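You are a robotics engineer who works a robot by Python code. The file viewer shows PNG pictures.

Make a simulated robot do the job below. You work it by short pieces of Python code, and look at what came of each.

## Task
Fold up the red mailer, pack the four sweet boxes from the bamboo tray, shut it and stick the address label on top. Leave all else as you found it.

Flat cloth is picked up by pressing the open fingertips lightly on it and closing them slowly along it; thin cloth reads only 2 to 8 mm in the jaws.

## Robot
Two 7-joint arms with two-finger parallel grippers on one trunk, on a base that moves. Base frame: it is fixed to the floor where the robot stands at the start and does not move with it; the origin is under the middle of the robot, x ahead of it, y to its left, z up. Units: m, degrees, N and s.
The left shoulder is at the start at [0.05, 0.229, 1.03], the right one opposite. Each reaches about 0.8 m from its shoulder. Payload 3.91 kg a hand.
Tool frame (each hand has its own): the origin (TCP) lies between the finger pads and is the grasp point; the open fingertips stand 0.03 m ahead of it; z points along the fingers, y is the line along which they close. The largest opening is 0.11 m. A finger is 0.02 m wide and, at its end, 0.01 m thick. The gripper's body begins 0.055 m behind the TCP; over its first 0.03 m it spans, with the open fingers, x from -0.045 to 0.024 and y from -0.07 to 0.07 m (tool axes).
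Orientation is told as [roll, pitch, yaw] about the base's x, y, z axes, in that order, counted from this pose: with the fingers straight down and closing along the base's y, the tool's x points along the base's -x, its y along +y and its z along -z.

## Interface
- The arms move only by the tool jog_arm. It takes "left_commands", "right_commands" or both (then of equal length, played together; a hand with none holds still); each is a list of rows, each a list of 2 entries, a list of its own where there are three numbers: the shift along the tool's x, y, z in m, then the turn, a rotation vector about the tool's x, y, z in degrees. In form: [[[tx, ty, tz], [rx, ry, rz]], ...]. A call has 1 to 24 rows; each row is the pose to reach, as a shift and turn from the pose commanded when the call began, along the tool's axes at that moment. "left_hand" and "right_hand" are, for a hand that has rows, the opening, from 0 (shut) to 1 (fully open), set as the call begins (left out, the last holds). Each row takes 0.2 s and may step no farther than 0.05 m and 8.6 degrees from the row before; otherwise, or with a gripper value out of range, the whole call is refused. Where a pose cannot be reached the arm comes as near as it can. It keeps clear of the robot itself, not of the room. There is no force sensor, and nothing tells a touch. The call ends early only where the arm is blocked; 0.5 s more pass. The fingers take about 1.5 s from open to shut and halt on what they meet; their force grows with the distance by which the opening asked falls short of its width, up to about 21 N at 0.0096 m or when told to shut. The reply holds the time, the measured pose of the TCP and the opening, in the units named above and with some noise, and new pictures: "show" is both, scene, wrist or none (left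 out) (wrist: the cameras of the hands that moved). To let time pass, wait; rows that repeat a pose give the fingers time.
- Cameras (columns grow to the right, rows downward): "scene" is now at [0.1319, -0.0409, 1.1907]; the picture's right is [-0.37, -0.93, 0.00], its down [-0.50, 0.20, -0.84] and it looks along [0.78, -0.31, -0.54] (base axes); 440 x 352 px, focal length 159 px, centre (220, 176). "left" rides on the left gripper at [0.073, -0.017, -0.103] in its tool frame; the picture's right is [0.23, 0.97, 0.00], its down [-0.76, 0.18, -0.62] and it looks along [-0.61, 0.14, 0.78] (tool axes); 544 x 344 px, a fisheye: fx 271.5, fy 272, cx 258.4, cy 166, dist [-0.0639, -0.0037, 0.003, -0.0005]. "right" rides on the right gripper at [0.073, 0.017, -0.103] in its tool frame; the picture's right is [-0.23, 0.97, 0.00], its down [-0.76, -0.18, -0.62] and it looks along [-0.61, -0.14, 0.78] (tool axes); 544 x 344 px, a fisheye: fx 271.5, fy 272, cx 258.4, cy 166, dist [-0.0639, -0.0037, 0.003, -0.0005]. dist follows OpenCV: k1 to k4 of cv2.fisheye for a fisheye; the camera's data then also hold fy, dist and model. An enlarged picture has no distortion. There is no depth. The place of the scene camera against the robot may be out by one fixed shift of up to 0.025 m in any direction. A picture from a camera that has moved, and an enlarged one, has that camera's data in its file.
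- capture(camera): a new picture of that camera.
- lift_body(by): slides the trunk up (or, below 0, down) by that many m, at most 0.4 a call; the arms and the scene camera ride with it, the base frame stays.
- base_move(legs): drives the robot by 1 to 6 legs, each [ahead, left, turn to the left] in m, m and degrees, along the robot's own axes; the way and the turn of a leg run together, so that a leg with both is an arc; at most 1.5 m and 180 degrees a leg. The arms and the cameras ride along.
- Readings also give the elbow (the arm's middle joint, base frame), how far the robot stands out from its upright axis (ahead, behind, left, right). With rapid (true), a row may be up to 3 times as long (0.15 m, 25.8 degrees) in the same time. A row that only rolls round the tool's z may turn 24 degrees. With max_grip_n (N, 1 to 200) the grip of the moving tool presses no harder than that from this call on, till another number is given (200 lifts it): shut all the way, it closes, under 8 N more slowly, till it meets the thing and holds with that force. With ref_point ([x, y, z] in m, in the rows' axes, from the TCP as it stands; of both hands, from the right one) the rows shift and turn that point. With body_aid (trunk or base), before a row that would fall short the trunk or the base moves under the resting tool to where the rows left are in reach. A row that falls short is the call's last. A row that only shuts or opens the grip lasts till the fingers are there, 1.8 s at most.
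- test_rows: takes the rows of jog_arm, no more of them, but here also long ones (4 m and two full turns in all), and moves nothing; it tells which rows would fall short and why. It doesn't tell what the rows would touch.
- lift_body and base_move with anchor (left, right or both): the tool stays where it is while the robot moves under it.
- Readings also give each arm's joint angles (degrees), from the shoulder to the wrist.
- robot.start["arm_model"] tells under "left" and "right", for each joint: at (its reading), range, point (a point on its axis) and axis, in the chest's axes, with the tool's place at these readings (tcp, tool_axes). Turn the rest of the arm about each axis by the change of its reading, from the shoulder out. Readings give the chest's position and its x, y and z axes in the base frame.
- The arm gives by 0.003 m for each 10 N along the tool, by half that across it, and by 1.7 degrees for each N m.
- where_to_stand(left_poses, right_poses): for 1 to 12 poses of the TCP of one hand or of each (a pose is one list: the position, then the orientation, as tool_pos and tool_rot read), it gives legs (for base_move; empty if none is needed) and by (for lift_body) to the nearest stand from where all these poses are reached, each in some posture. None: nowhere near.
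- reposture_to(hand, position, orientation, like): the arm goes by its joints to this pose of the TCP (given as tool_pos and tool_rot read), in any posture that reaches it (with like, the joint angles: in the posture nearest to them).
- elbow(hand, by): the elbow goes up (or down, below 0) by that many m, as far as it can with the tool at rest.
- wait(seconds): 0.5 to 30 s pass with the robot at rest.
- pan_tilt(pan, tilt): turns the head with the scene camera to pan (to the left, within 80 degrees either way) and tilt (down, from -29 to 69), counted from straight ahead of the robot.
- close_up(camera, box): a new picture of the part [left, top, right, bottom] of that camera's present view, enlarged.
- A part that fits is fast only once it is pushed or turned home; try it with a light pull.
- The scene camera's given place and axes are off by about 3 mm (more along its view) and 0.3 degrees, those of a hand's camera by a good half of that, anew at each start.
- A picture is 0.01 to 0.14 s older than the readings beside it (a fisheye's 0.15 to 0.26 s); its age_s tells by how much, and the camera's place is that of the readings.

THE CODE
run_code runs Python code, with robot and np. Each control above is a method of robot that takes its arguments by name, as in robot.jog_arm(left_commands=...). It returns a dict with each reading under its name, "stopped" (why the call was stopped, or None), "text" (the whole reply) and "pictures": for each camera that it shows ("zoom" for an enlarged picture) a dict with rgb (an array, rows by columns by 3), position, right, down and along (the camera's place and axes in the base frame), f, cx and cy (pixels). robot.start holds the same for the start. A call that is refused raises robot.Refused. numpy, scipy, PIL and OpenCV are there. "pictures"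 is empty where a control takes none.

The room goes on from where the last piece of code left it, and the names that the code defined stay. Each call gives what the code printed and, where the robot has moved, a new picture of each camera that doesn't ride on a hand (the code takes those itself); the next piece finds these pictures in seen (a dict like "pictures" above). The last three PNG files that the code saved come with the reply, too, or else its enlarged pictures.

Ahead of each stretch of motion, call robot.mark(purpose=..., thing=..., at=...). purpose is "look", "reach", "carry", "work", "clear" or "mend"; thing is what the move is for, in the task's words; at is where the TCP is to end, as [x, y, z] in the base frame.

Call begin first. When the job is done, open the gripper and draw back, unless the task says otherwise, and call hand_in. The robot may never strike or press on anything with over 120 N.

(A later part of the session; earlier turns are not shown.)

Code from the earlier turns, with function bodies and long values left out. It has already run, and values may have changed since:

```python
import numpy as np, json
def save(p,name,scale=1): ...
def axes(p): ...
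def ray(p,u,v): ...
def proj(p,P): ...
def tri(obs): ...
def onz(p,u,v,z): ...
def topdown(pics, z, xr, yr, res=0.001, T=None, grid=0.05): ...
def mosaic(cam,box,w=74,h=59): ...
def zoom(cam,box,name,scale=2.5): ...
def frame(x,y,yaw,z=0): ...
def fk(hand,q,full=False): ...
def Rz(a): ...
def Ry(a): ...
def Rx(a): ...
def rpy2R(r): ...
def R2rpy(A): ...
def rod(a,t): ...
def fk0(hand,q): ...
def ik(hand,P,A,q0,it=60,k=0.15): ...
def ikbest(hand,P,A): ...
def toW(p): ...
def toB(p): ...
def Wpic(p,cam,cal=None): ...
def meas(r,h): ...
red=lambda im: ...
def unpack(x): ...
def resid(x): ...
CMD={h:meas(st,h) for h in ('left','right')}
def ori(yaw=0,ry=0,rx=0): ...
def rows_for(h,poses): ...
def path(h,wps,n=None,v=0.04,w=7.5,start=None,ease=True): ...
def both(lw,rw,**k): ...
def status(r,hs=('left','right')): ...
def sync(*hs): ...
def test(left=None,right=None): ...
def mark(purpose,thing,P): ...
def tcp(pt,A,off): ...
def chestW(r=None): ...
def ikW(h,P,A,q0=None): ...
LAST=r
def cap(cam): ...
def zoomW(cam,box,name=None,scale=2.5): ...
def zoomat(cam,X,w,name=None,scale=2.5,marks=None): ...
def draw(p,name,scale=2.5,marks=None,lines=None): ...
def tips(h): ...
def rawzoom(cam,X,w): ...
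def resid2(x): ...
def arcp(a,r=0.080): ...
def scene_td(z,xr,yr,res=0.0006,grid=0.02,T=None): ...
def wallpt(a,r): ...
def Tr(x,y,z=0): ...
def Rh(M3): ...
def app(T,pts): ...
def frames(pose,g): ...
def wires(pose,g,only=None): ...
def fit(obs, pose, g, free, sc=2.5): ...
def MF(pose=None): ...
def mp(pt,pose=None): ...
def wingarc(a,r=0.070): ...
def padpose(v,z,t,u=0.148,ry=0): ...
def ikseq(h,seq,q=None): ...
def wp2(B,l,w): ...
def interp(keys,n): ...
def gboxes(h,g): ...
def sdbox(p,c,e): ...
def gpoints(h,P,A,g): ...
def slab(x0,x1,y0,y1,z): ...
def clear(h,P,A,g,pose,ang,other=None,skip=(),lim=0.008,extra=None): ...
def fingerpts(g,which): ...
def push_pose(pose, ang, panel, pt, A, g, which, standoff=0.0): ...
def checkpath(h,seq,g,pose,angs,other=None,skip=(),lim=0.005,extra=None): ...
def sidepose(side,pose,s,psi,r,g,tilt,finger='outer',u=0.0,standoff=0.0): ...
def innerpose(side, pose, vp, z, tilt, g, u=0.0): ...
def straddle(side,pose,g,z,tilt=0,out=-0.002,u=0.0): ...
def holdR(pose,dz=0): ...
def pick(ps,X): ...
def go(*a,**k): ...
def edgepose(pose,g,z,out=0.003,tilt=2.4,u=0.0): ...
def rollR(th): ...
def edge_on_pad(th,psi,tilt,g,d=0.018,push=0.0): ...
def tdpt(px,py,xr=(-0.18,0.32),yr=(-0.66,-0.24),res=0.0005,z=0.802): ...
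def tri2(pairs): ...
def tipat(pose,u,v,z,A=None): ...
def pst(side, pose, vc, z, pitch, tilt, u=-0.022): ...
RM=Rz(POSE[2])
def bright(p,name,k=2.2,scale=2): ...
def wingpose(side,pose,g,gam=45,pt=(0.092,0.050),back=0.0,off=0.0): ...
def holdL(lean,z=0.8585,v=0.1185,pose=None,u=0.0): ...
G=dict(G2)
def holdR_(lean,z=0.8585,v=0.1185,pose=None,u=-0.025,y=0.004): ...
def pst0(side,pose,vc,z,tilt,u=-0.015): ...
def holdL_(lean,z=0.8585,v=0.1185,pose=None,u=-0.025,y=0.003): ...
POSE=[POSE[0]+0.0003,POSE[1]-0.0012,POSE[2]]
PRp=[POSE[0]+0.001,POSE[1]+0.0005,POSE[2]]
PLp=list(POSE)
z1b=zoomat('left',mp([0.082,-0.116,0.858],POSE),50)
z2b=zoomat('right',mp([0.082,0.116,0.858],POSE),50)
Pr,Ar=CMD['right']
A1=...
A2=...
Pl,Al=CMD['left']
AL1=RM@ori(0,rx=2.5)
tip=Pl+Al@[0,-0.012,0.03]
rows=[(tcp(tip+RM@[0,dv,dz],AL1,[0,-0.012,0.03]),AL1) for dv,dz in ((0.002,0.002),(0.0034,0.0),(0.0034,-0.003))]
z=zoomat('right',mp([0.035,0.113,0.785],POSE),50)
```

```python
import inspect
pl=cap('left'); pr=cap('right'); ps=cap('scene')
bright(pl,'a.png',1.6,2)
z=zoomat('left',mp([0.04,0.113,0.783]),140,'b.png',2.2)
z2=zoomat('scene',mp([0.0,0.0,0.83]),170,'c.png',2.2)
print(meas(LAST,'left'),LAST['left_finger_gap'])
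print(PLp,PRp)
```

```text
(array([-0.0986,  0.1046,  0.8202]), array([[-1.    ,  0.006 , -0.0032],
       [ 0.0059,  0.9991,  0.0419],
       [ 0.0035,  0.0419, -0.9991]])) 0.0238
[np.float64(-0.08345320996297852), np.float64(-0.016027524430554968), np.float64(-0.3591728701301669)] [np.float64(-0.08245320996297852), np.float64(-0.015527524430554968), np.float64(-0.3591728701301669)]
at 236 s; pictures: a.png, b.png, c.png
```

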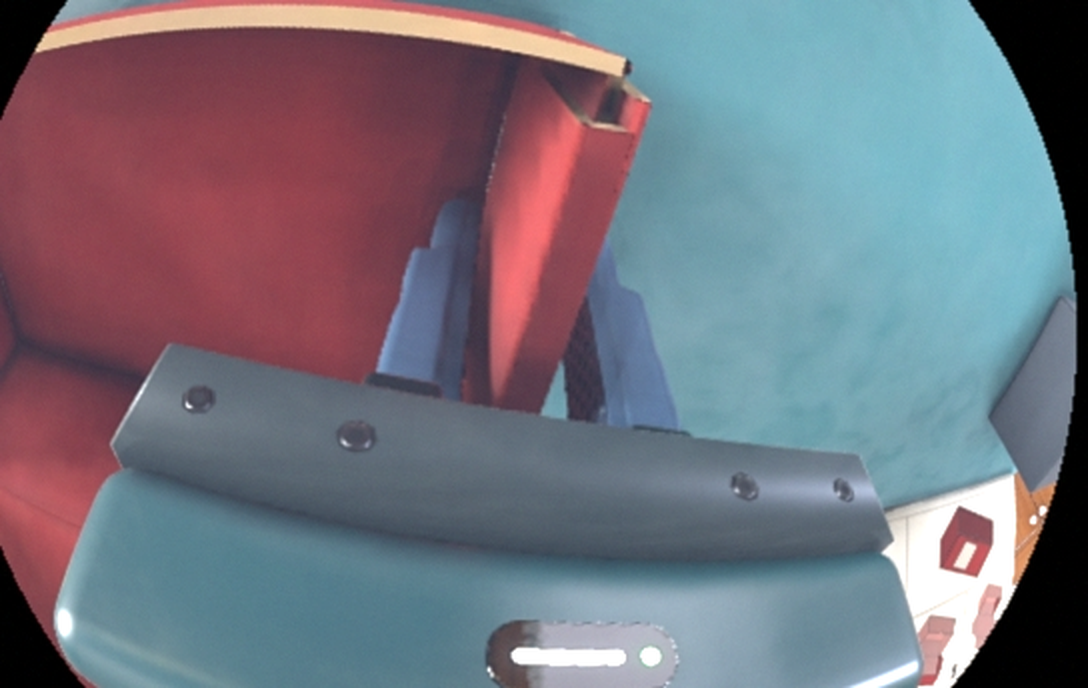

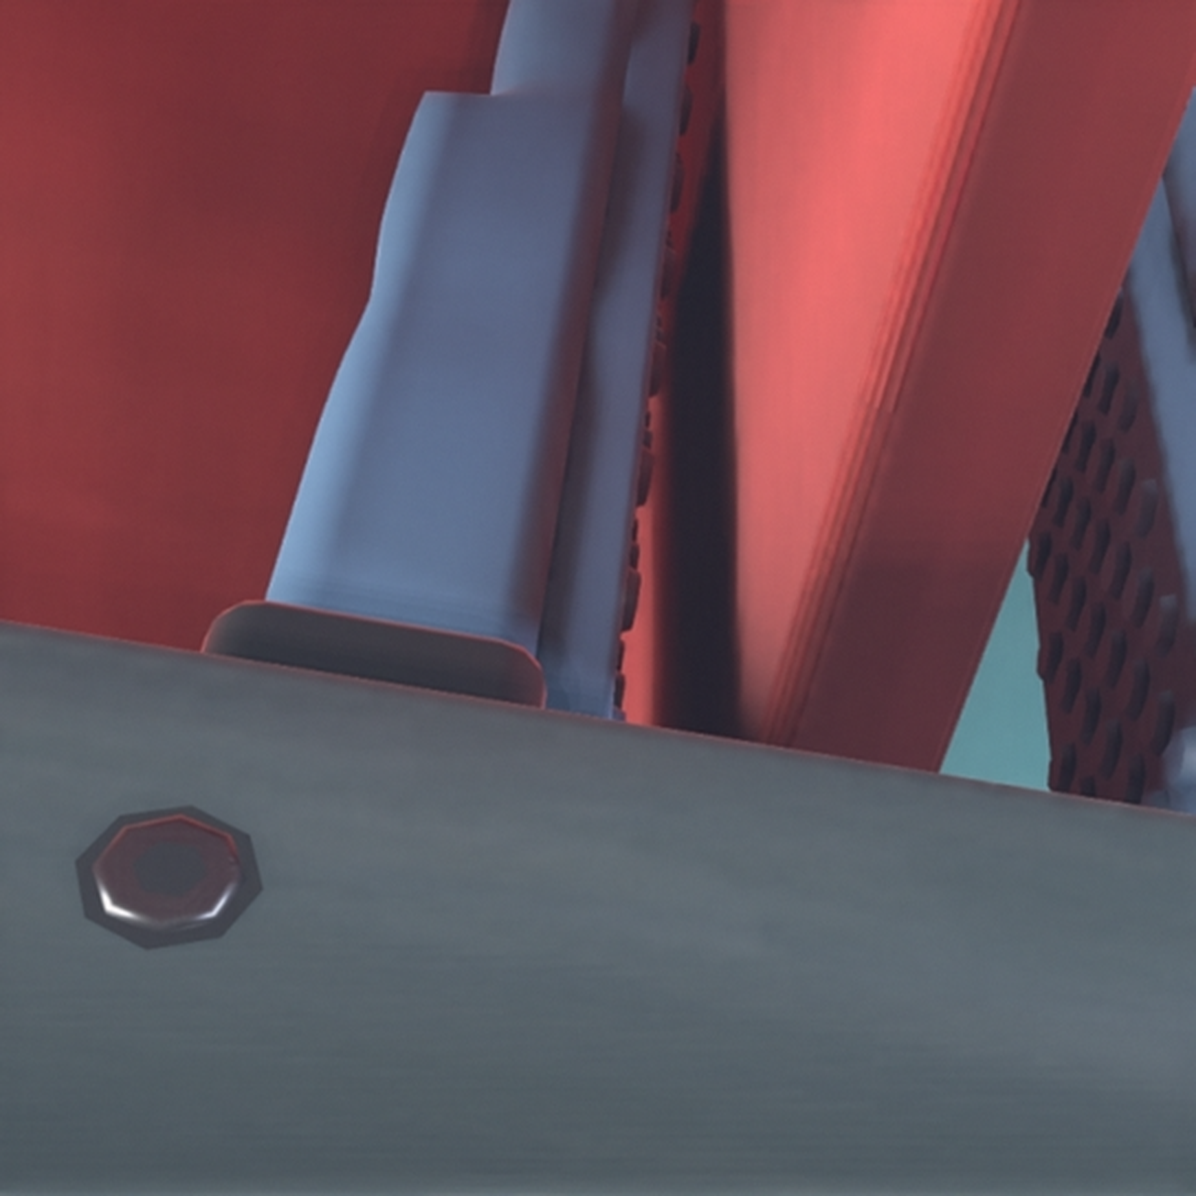

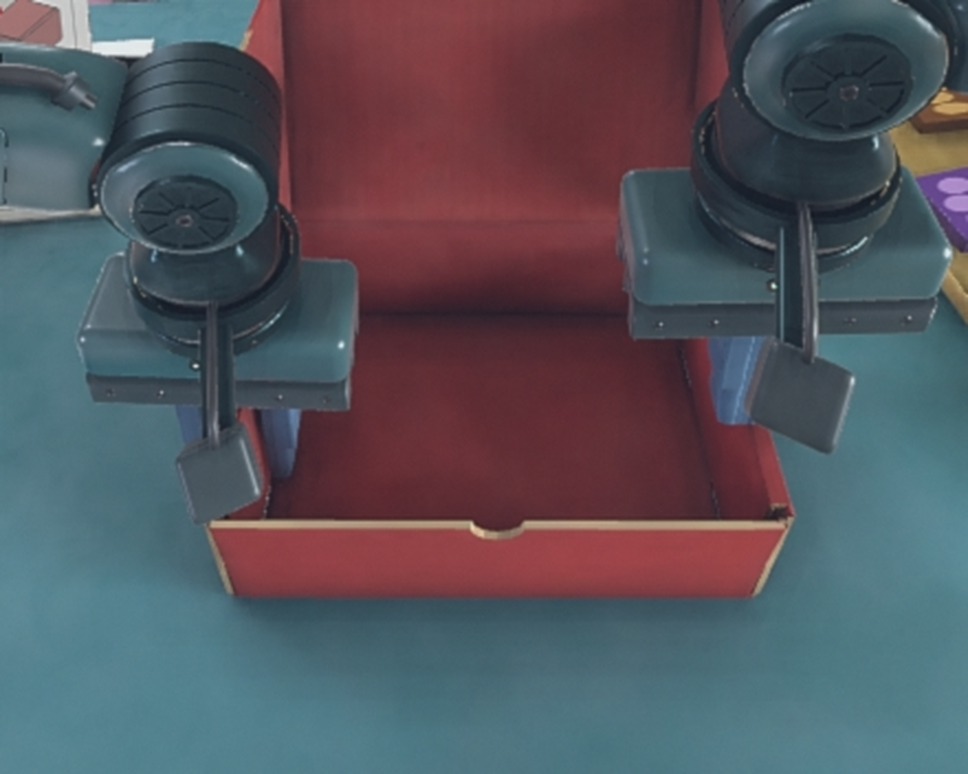

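```python
z=zoomat('left',mp([-0.04,0.110,0.783]),110,None); bright(z,'a.png',2.0,2)
bright(pr,'b.png',1.6,2)
z2=zoomat('right',mp([-0.02,0.110,0.80]),130,None); bright(z2,'c.png',1.8,2)
import linecache
ks=[k for k in linecache.cache if k.startswith('code')]
ks=sorted(ks,key=lambda k:int(k[4:]))
print(ks[-8:])
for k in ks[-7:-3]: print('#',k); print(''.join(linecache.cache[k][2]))
```

```text
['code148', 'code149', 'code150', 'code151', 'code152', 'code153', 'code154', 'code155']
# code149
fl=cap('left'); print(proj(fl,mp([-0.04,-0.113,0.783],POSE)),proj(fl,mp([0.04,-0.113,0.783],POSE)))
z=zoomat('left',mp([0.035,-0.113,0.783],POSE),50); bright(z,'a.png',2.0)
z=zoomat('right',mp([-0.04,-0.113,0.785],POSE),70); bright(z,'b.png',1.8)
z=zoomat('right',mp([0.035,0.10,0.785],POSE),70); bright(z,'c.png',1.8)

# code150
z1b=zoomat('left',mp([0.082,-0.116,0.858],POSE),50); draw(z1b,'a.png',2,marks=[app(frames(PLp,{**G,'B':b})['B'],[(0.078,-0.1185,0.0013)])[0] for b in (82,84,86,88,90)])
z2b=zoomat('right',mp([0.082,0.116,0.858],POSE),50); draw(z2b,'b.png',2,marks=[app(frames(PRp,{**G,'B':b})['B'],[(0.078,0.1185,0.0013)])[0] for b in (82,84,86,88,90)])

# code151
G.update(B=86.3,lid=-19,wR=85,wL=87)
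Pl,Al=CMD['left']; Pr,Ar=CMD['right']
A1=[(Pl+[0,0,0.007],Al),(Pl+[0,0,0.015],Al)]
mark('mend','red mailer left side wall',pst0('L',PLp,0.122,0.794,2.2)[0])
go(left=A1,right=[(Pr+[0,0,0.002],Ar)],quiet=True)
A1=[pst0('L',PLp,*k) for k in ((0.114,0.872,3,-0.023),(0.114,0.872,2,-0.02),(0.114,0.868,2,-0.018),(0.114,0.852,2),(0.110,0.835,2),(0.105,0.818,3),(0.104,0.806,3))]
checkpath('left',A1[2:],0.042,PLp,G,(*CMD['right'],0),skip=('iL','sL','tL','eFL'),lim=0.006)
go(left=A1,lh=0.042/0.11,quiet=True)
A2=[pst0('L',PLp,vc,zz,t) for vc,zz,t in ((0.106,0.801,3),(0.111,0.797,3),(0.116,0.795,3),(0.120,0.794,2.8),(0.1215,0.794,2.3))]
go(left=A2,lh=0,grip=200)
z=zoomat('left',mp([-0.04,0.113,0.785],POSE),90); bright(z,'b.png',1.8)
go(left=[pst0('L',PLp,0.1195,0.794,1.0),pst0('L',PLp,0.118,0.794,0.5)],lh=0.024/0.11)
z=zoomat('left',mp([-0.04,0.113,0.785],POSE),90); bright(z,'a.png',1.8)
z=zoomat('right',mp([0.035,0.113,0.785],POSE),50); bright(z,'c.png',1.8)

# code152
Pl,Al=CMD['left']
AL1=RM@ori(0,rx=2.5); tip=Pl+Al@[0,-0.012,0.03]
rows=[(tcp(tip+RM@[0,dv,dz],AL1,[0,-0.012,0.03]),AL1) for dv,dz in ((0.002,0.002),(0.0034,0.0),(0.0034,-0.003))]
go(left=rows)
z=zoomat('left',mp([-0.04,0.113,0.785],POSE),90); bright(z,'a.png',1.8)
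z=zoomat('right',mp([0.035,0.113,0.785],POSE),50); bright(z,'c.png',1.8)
at 236 s; pictures: a.png, b.png, c.png
```

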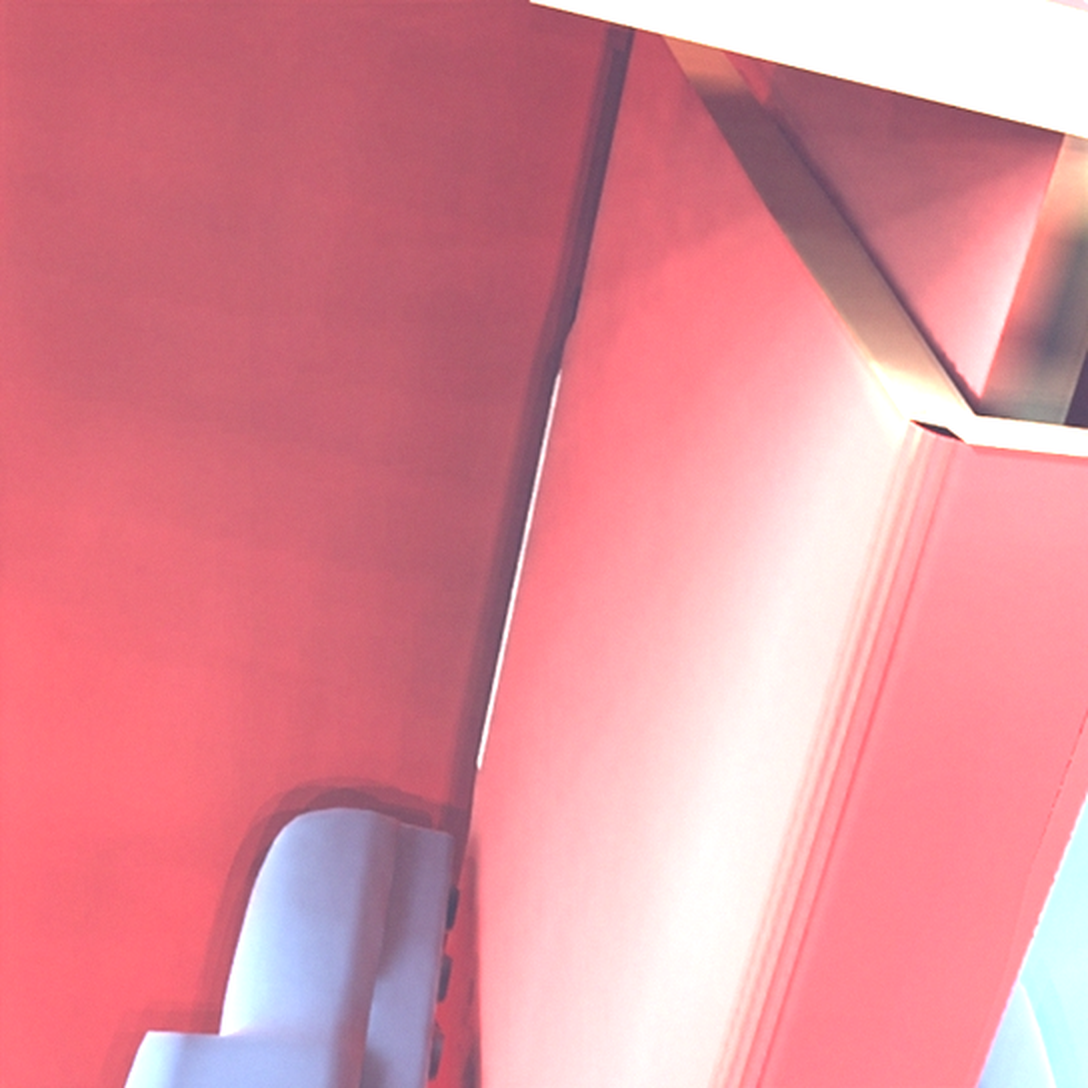

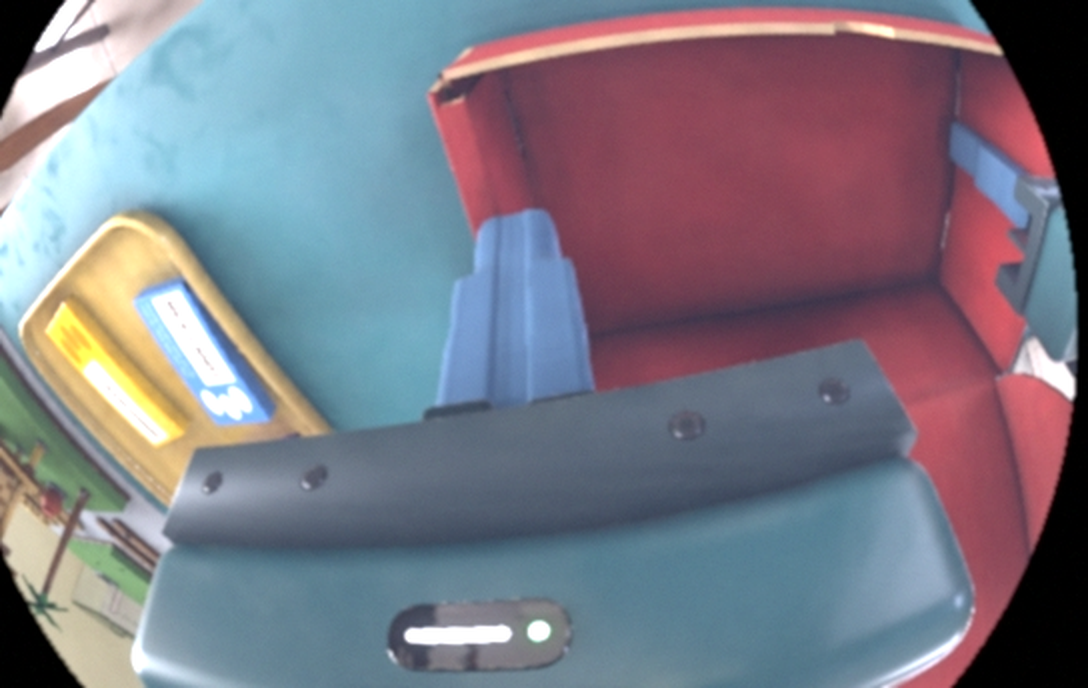

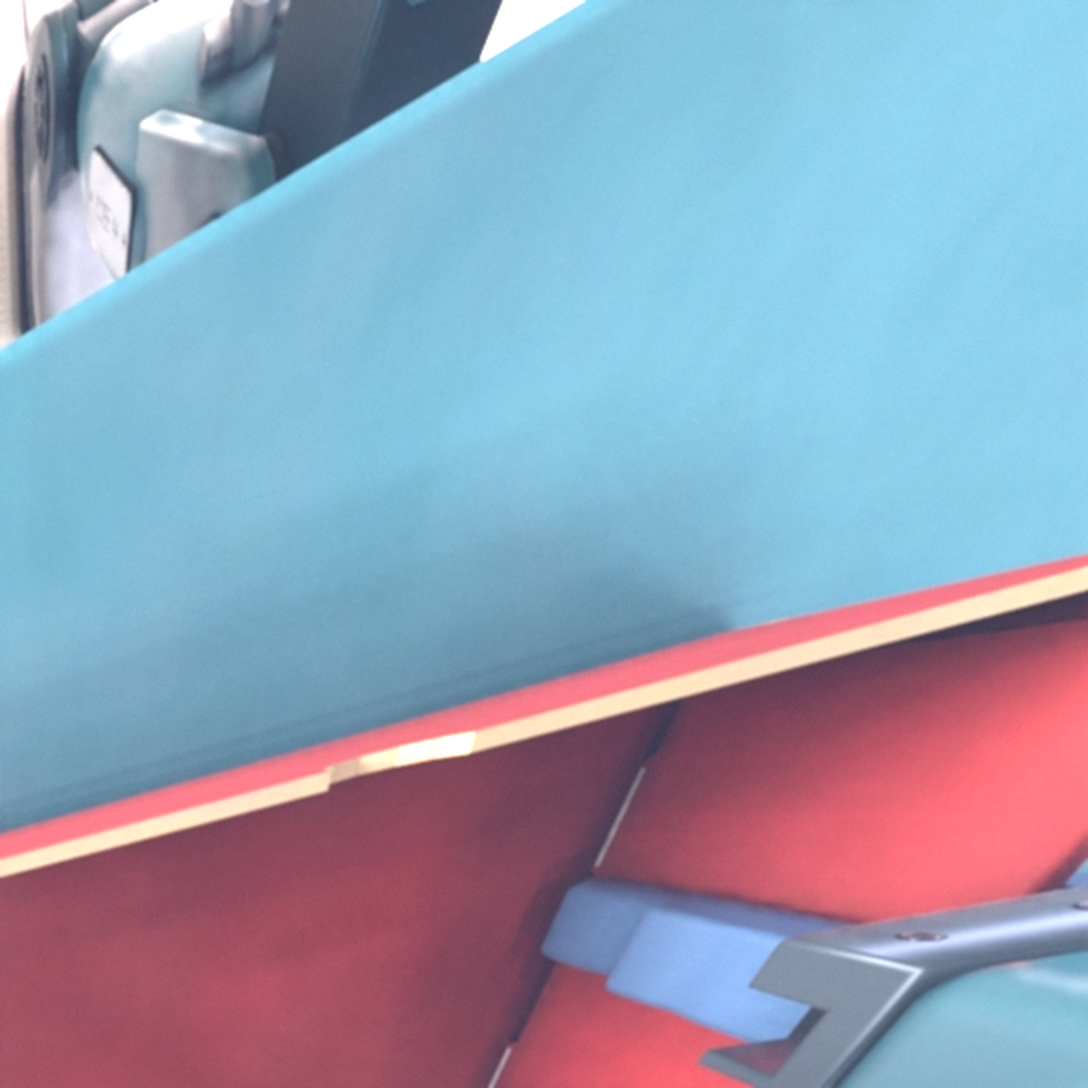

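```python
Pl,Al=CMD['left']
mark('mend','red mailer left side wall',Pl+RM@[0,0.0025,0])
go(left=[(Pl+RM@[0,0.0025,0.0005],Al)])
z=zoomat('left',mp([-0.04,0.110,0.783]),110,None); bright(z,'a.png',2.0,2)
z=zoomat('right',mp([0.035,0.113,0.785],POSE),50); bright(z,'c.png',1.8)
```

```text
left: P=[-0.0987  0.1052  0.8217] err_mm=[-1.  -1.4 -0.2] rot_err=[0.  0.3 0. ] gap=0.0247 q=[89.4, 33.1, -108.2, 114.1, 81.6, -75.7, 82.1]
at 236 s; pictures: scene, a.png, c.png
```

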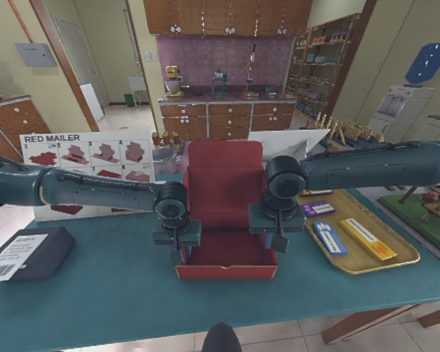

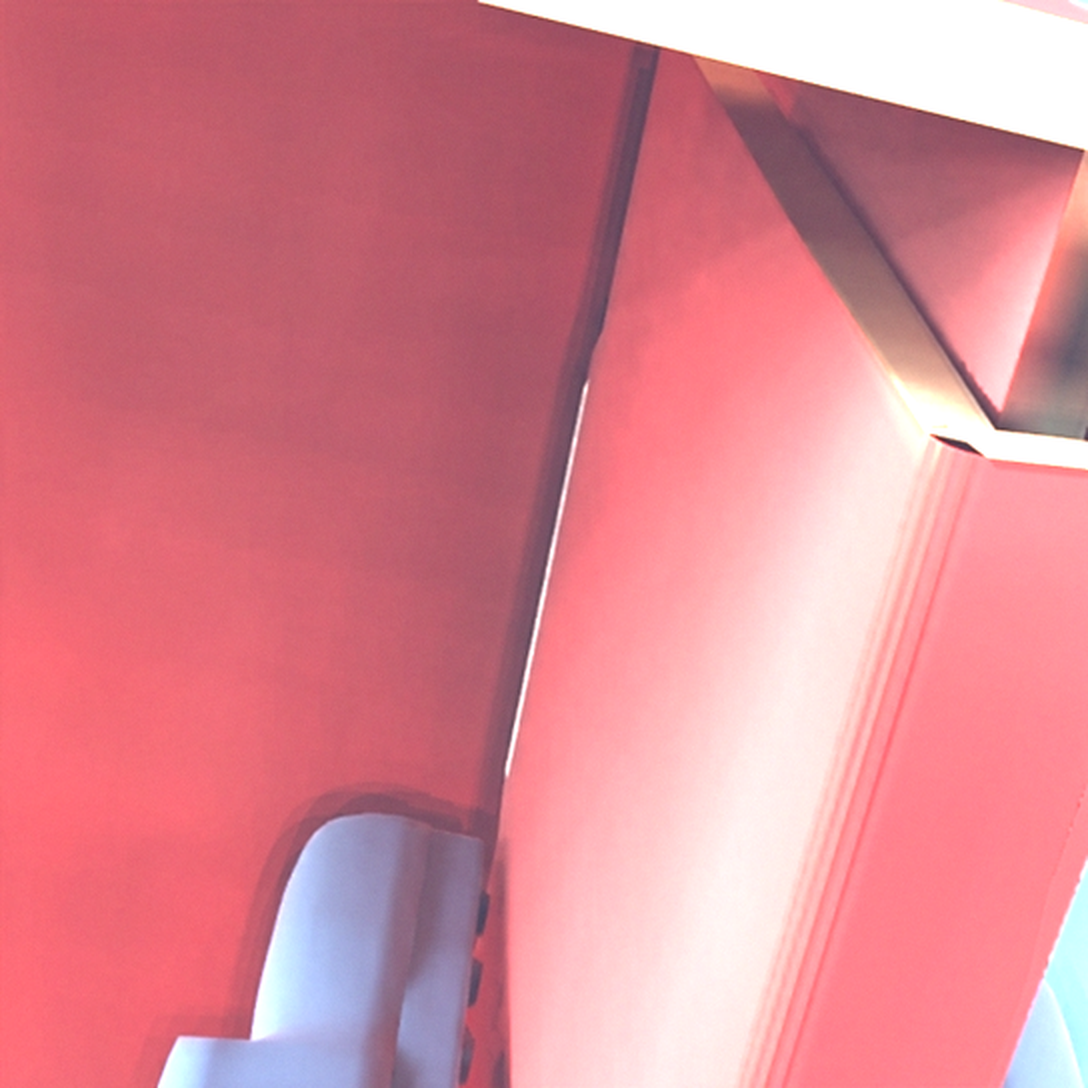

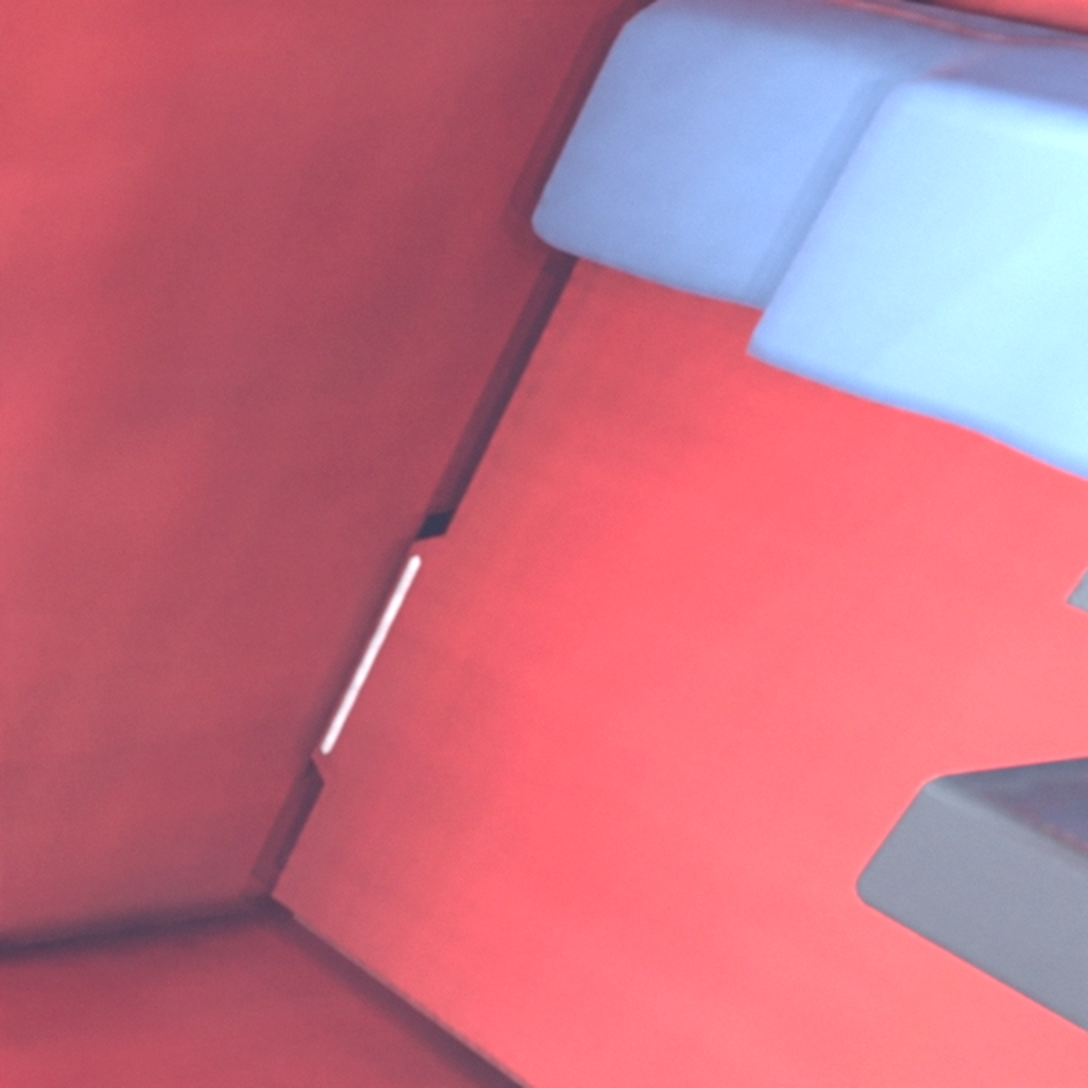

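```python
import cv2
pr2=cap('right'); ps2=cap('scene'); pl2=cap('left')
def shift(a,b,box):
    x0,y0,x1,y1=box
    A=cv2.cvtColor(a['rgb'],cv2.COLOR_RGB2GRAY).astype(np.float32); B=cv2.cvtColor(b['rgb'],cv2.COLOR_RGB2GRAY).astype(np.float32)
    A=cv2.GaussianBlur(A,(0,0),0.8);B=cv2.GaussianBlur(B,(0,0),0.8)
    M=np.array([[1,0,x0],[0,1,y0]],np.float32)
    cc,M=cv2.findTransformECC(A[y0:y1,x0:x1],B,M,cv2.MOTION_TRANSLATION,(3,100,1e-6),None,1)
    return np.round([M[0,2]-x0,M[1,2]-y0,cc],2)
print('R cam: left finger',shift(pr,pr2,(476,58,510,100)),'front wall notch',shift(pr,pr2,(405,5,460,25)),'right corner',shift(pr,pr2,(210,18,245,55)),'tray',shift(pr,pr2,(20,105,130,220)), 'back-left corner',shift(pr,pr2,(455,100,485,150)))
print('L cam: ridge corner',shift(pl,pl2,(280,25,330,70)),'dispenser',shift(pl,pl2,(490,160,530,240)),'box floor corner',shift(pl,pl2,(5,150,60,200)))
print('scene: left hand',shift(ps,ps2,(150,215,200,250)),'front wall',shift(ps,ps2,(170,262,280,285)))
print(LAST['time'] if 'time' in LAST else [k for k in LAST])
```

```text
R cam: left finger [ 0.49 -0.23  1.  ] front wall notch [-0.01 -0.03  1.  ] right corner [0.02 0.02 1.  ] tray [-0.02  0.02  1.  ] back-left corner [-0.05  0.09  1.  ]
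L cam: ridge corner [-0.86  0.8   1.  ] dispenser [-0.05  0.11  1.  ] box floor corner [0.07 0.23 1.  ]
scene: left hand [-0.78  0.11  0.97] front wall [-0.    0.01  1.  ]
['stopped', 'text', 'time_s', 'left_tool_pos', 'left_tool_rot', 'left_finger_gap', 'left_joint angles', 'left_elbow', 'right_tool_pos', 'right_tool_rot', 'right_finger_gap', 'right_joint angles', 'right_elbow', "left joints allow a turn about the tool's z of", 'trunk travel left (down, up)', 'robot x, y, heading', 'stands out', 'chest position', 'chest axes', 'head pan, tilt', 'pictures']
at 236 s; pictures: none, as the robot has not moved
```

```python
ks=sorted([k for k in linecache.cache if k.startswith('code')],key=lambda k:int(k[4:]))
Pl,Al=CMD['left']
go(left=[(Pl+RM@[0,0.002,0.0],Al),(Pl+RM@[0,0.002,-0.001],Al)])
z=zoomat('left',mp([-0.04,0.110,0.783]),110,None); bright(z,'a.png',2.0,2)
z=zoomat('right',mp([0.035,0.113,0.785],POSE),50); bright(z,'c.png',1.8)
pr3=cap('right'); pl3=cap('left')
print('R cam: left finger',shift(pr2,pr3,(476,58,510,100)),'front wall notch',shift(pr2,pr3,(405,5,460,25)), 'back-left corner',shift(pr2,pr3,(455,100,485,150)))
print('L cam: ridge corner',shift(pl2,pl3,(280,25,330,70)),'dispenser',shift(pl2,pl3,(490,160,530,240)))
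```

```text
left: P=[-0.0986  0.1077  0.8198] err_mm=[-1.  -0.9 -1.1] rot_err=[-0.3  0.2  0. ] gap=0.025 q=[89.4, 33.6, -108.2, 114.3, 81.5, -75.5, 81.7]
R cam: left finger [1.77 0.73 1.  ] front wall notch [0.15 0.13 1.  ] back-left corner [ 0.59 -0.1   0.99]
L cam: ridge corner [-11.34  -2.57   0.99] dispenser [-0.06  0.44  1.  ]
at 237 s; pictures: scene, a.png, c.png
```

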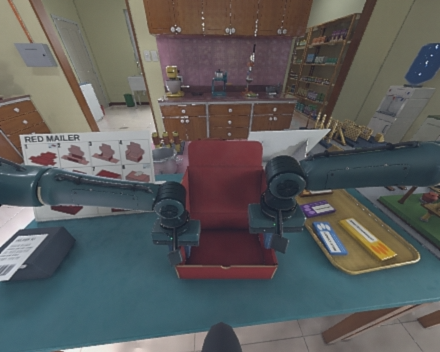

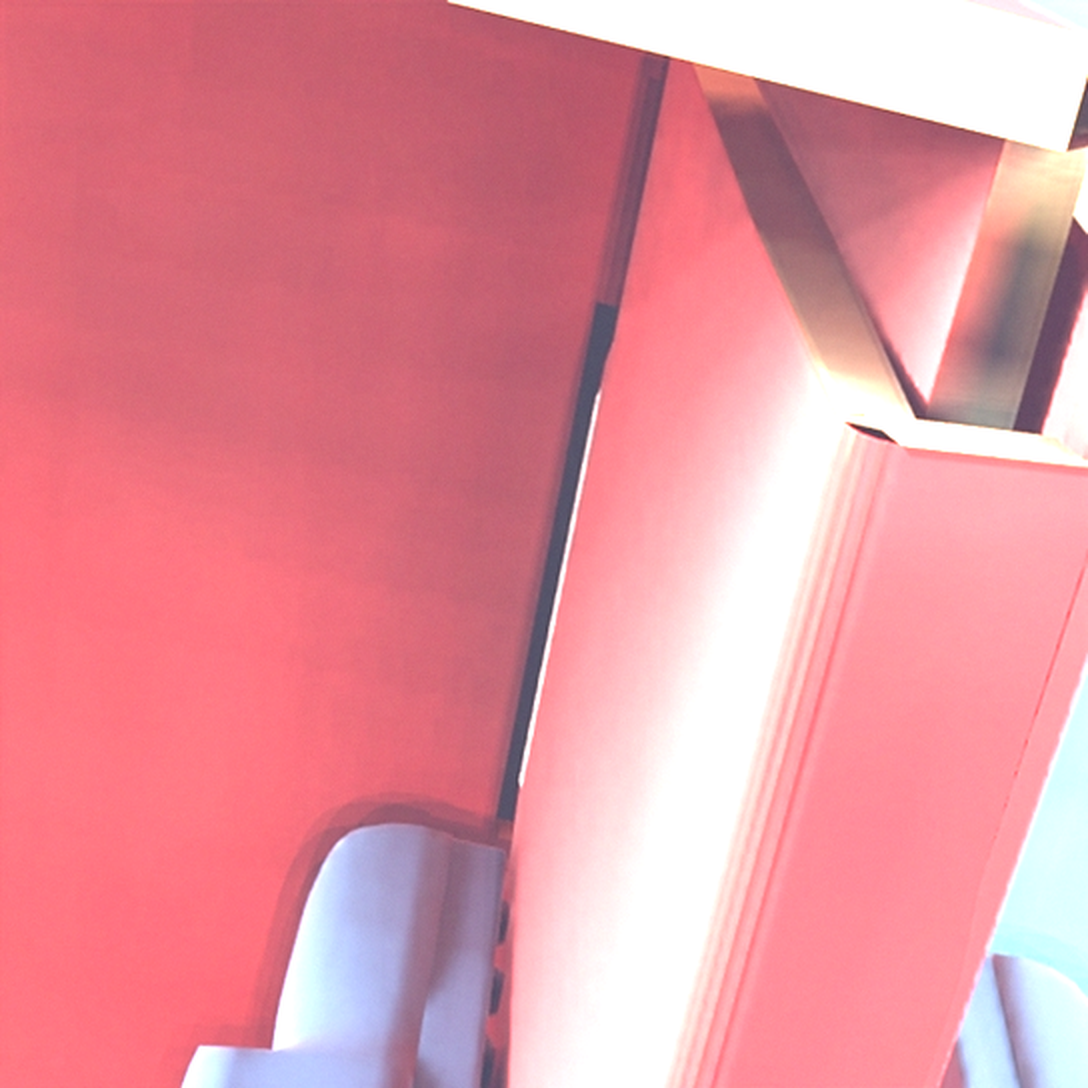

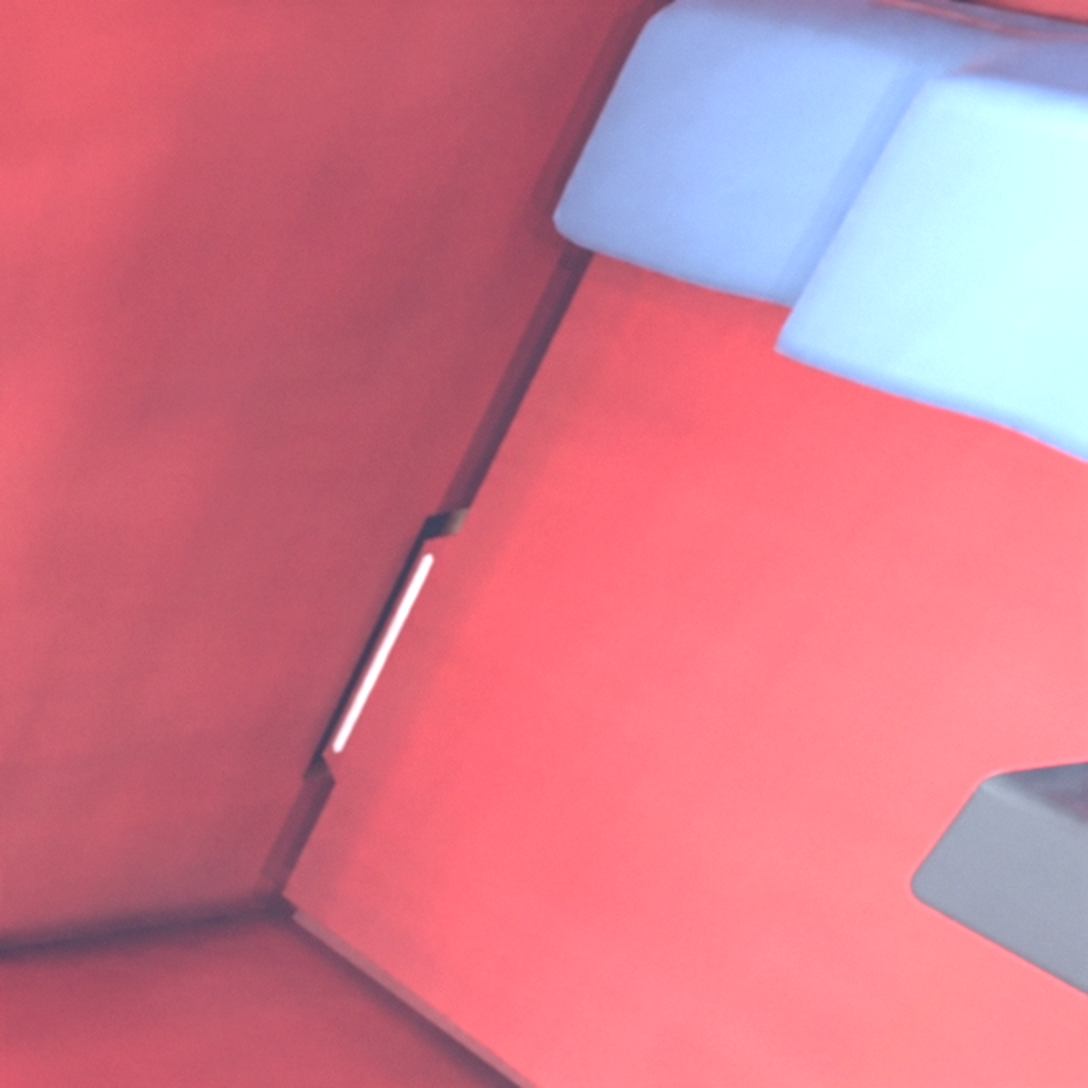

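```python
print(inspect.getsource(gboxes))
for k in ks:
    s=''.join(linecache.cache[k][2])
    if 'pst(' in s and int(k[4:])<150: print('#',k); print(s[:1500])
P,A=meas(LAST,'left')
for uv in ((255,204),(84,172),(430,227),(215,192)):
    d=A.T@ray(pl3,*uv)[1] if isinstance(ray(pl3,*uv),tuple) else A.T@ray(pl3,*uv)
    c=np.array([0.073,-0.017,-0.103]); print(uv,[ (c+d*(zz-c[2])/d[2]).round(4) for zz in (-0.055,-0.06)])
```

```text
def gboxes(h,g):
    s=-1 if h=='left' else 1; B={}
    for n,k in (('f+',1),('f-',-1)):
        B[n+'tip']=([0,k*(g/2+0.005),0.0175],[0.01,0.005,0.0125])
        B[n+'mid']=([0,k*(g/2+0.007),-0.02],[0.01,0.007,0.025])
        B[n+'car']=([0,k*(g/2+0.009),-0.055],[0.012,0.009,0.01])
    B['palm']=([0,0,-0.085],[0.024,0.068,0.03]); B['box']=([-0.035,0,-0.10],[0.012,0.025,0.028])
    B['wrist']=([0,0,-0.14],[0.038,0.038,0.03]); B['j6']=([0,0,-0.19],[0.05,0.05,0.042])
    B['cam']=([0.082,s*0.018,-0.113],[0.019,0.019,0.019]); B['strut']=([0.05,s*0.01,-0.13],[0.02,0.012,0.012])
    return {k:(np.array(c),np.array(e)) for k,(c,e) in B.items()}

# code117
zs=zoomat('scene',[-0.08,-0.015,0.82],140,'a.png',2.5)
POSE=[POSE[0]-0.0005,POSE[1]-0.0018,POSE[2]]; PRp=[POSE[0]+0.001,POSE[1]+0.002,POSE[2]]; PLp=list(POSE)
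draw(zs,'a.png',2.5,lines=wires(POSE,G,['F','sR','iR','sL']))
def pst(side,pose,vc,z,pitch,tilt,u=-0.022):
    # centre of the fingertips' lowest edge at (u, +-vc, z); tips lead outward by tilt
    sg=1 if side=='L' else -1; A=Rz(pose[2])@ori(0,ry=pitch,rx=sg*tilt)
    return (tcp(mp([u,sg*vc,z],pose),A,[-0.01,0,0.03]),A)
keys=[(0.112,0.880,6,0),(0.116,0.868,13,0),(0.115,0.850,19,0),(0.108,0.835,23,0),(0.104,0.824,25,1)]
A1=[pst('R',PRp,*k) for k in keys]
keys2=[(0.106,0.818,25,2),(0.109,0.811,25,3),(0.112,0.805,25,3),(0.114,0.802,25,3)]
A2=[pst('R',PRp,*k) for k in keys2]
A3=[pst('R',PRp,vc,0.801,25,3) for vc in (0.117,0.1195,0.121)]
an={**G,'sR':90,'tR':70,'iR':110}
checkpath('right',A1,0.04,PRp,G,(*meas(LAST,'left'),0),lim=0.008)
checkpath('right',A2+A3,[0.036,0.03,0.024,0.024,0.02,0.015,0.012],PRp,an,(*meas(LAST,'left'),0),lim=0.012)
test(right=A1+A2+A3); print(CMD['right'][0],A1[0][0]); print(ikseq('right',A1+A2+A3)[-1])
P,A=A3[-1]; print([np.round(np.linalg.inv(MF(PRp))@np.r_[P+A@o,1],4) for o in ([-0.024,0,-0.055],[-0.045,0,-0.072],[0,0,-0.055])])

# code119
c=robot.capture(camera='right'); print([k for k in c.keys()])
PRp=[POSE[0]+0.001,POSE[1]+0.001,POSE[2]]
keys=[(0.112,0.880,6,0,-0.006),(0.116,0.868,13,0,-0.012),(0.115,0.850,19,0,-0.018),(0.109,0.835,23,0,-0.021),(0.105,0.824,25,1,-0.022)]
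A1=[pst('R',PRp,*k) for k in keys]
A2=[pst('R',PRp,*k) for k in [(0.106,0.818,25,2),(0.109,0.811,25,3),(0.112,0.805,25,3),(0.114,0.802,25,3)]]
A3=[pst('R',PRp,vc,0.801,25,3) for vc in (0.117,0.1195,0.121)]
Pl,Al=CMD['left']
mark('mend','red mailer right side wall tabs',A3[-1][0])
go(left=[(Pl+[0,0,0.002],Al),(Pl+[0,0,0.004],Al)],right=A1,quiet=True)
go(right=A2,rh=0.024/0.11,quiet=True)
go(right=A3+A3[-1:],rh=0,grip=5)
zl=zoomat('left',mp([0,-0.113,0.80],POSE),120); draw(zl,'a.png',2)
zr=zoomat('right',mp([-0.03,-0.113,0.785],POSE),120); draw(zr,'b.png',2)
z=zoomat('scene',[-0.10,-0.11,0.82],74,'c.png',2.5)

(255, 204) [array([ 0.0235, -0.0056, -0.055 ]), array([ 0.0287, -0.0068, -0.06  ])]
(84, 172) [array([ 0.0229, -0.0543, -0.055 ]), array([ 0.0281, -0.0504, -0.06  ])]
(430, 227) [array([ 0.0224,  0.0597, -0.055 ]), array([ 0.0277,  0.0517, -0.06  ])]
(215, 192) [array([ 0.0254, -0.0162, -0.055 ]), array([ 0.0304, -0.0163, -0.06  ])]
at 237 s; pictures: none, as the robot has not moved
```

```python
POSE=[POSE[0],-0.0185,POSE[2]]; PLp=list(POSE); PRp=[POSE[0]+0.001,POSE[1]+0.0005,POSE[2]]
Pl,Al=CMD['left']; low=Pl+Al@[0.01,0,0.03]
def pit(th,du,zedge=None,dv=0):
    A=Al@Ry(th)
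    if (A@[0,0,1])[0]<0: A=Al@Ry(-th)
    P=tcp(low-Al[:,0]*du+Al[:,1]*dv,A,[0.01,0,0.03])
    if zedge is not None:
        e=P+A@[0.023,-0.005,-0.055]; P=P+Al[:,2]*(zedge-e[2])/Al[2,2]
    return P,A
rows=[pit(5,0.003),pit(11,0.008,0.8705),pit(17,0.013,0.868),pit(22,0.017,0.866),pit(22,0.017,0.862),pit(22,0.017,0.8585)]
for P,A in rows: print((np.linalg.inv(MF(PLp))@np.r_[P+A@[0.01,-0.012,0.03],1]).round(4),(P+A@[0.01,-0.012,0.03])[2].round(4),(np.linalg.inv(MF(PLp))@np.r_[P+A@[0.023,-0.005,-0.055],1]).round(4),(P+A@[0.023,-0.005,-0.055])[2].round(4))
checkpath('left',rows,0.024,PLp,G,(*CMD['right'],0),skip=('iL','sL','tL','eFL','eBL','base'),lim=0.015)
test(left=rows); print(ikseq('left',rows)[-1])
```

```text
[-0.022   0.1164  0.7904  1.    ] 0.7904 [-0.0424  0.1197  0.8742  1.    ] 0.8742
[-0.017   0.1164  0.7893  1.    ] 0.7893 [-0.046   0.1199  0.8705  1.    ] 0.8705
[-0.012   0.1164  0.7903  1.    ] 0.7903 [-0.0493  0.12    0.868   1.    ] 0.868
[-0.008   0.1163  0.7918  1.    ] 0.7918 [-0.0519  0.1201  0.866   1.    ] 0.866
[-0.008   0.1165  0.7878  1.    ] 0.7878 [-0.0519  0.1203  0.862   1.    ] 0.862
[-0.008   0.1166  0.7843  1.    ] 0.7843 [-0.0519  0.1204  0.8585  1.    ] 0.8585
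left 0 ['table:10']
left 1 ['table:9']
left 2 ['table:10']
left 3 ['table:11']
left 4 ['table:7']
left 5 ['table:4']
TEST 6 every row is in reach
(array([ 72.,  38., -96., 126.,  46., -87.,  91.]), np.float64(0.0), 18)
at 237 s; pictures: scene
```

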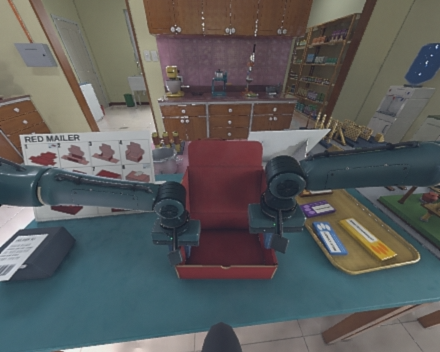

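```python
mark('mend','red mailer left side wall tabs',rows[-1][0])
go(left=rows)
z=zoomat('left',mp([-0.04,0.112,0.783]),110,None); bright(z,'a.png',2.0,2)
z=zoomat('right',mp([0.035,0.113,0.785],POSE),50); bright(z,'c.png',1.8)
bright(cap('left'),'b.png',1.5,2)
```

```text
left: P=[-0.0939  0.1068  0.8204] err_mm=[-1.2 -2.   4. ] rot_err=[-0.4  0.3 -0.5] gap=0.0244 q=[87.7, 34.3, -113.4, 125.8, 51.2, -76.0, 99.7]
at 238 s; pictures: scene, a.png, c.png, b.png
```

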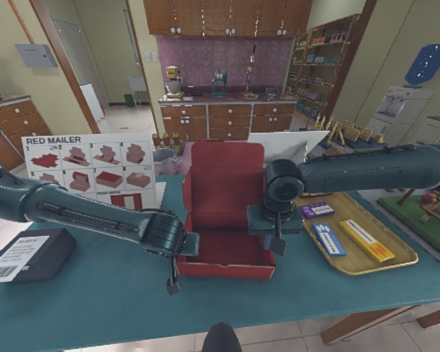

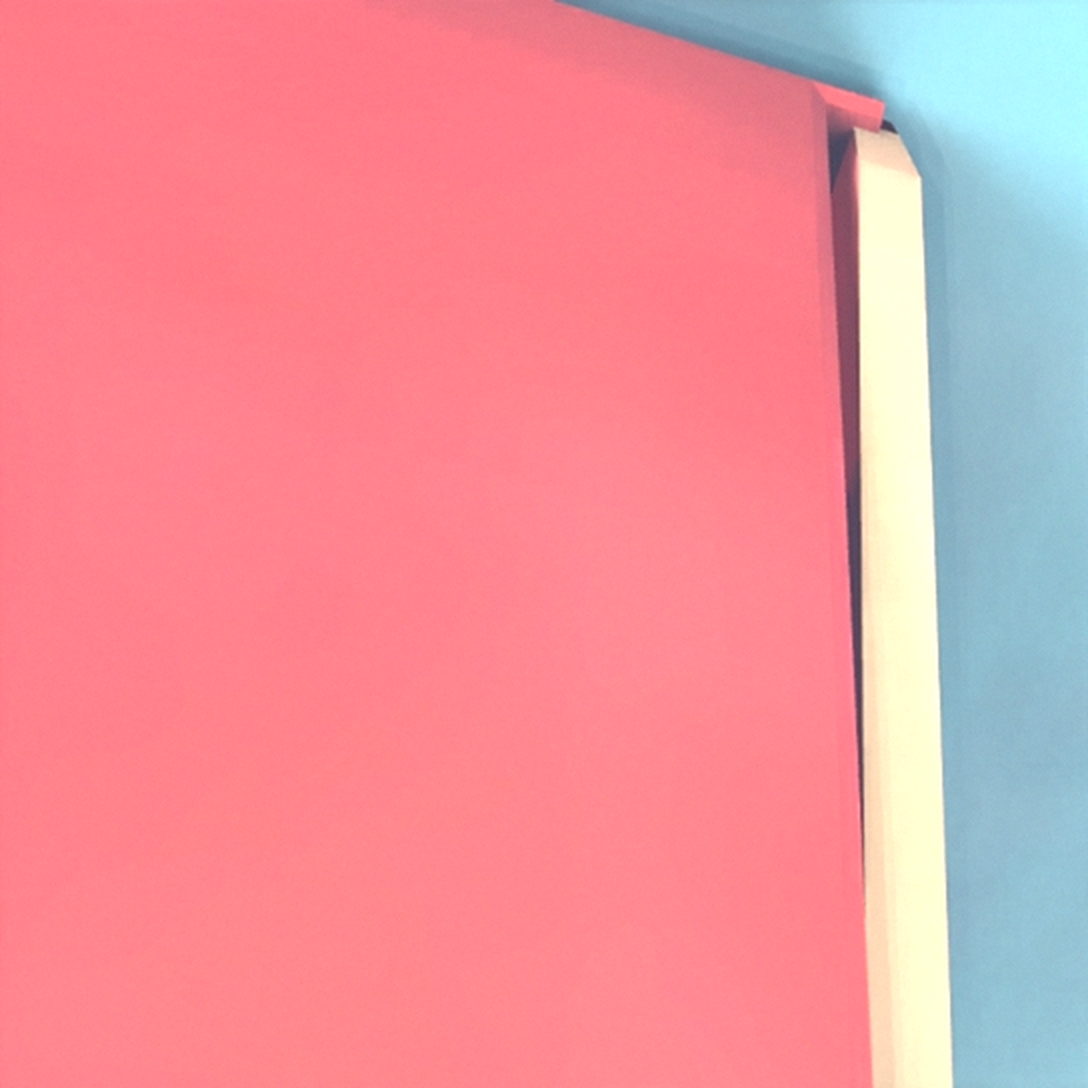

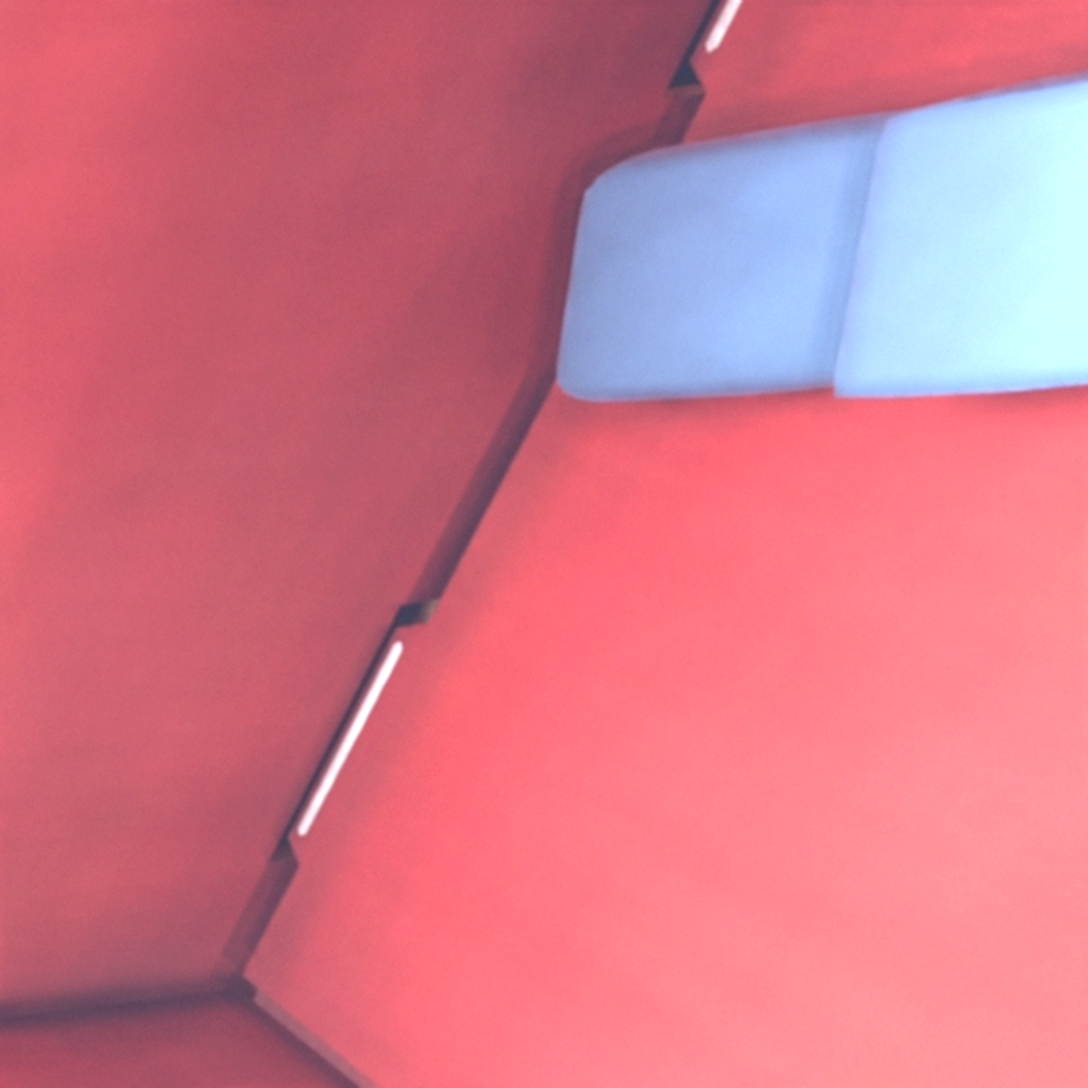

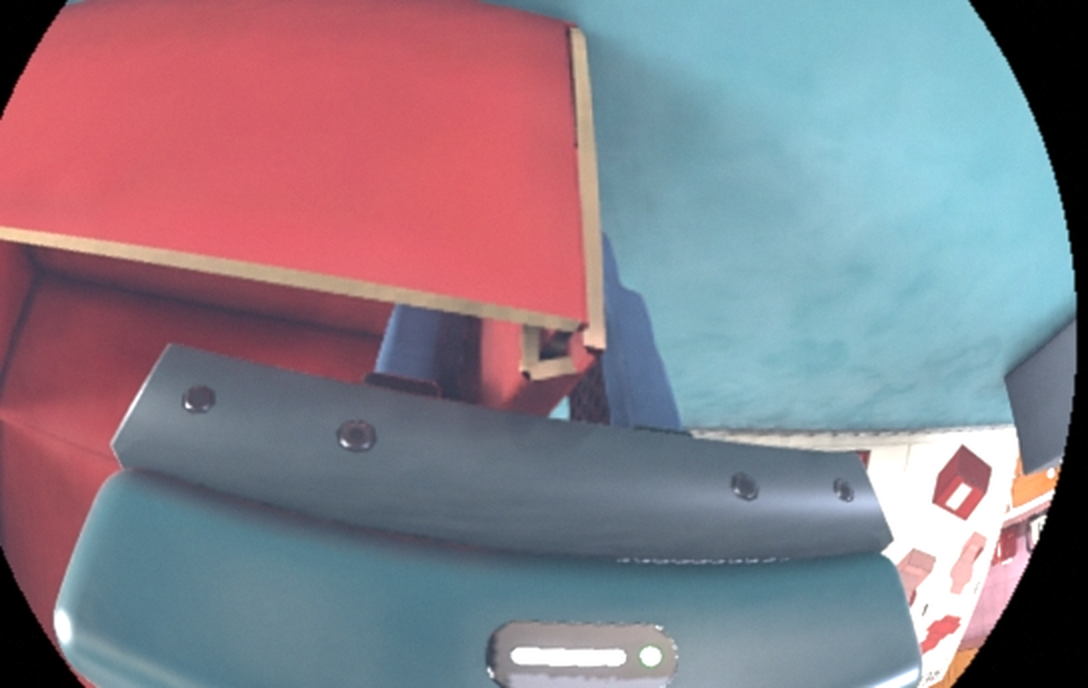

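```python
z=zoomW('left',[235,140,325,230]); bright(z,'a.png',1.7,2)
z=zoomat('right',mp([-0.04,0.113,0.785],POSE),46); bright(z,'b.png',2.0)
z=zoomat('right',mp([0.07,0.117,0.858],POSE),46); bright(z,'c.png',1.5)
```

```text
at 238 s; pictures: a.png, b.png, c.png
```

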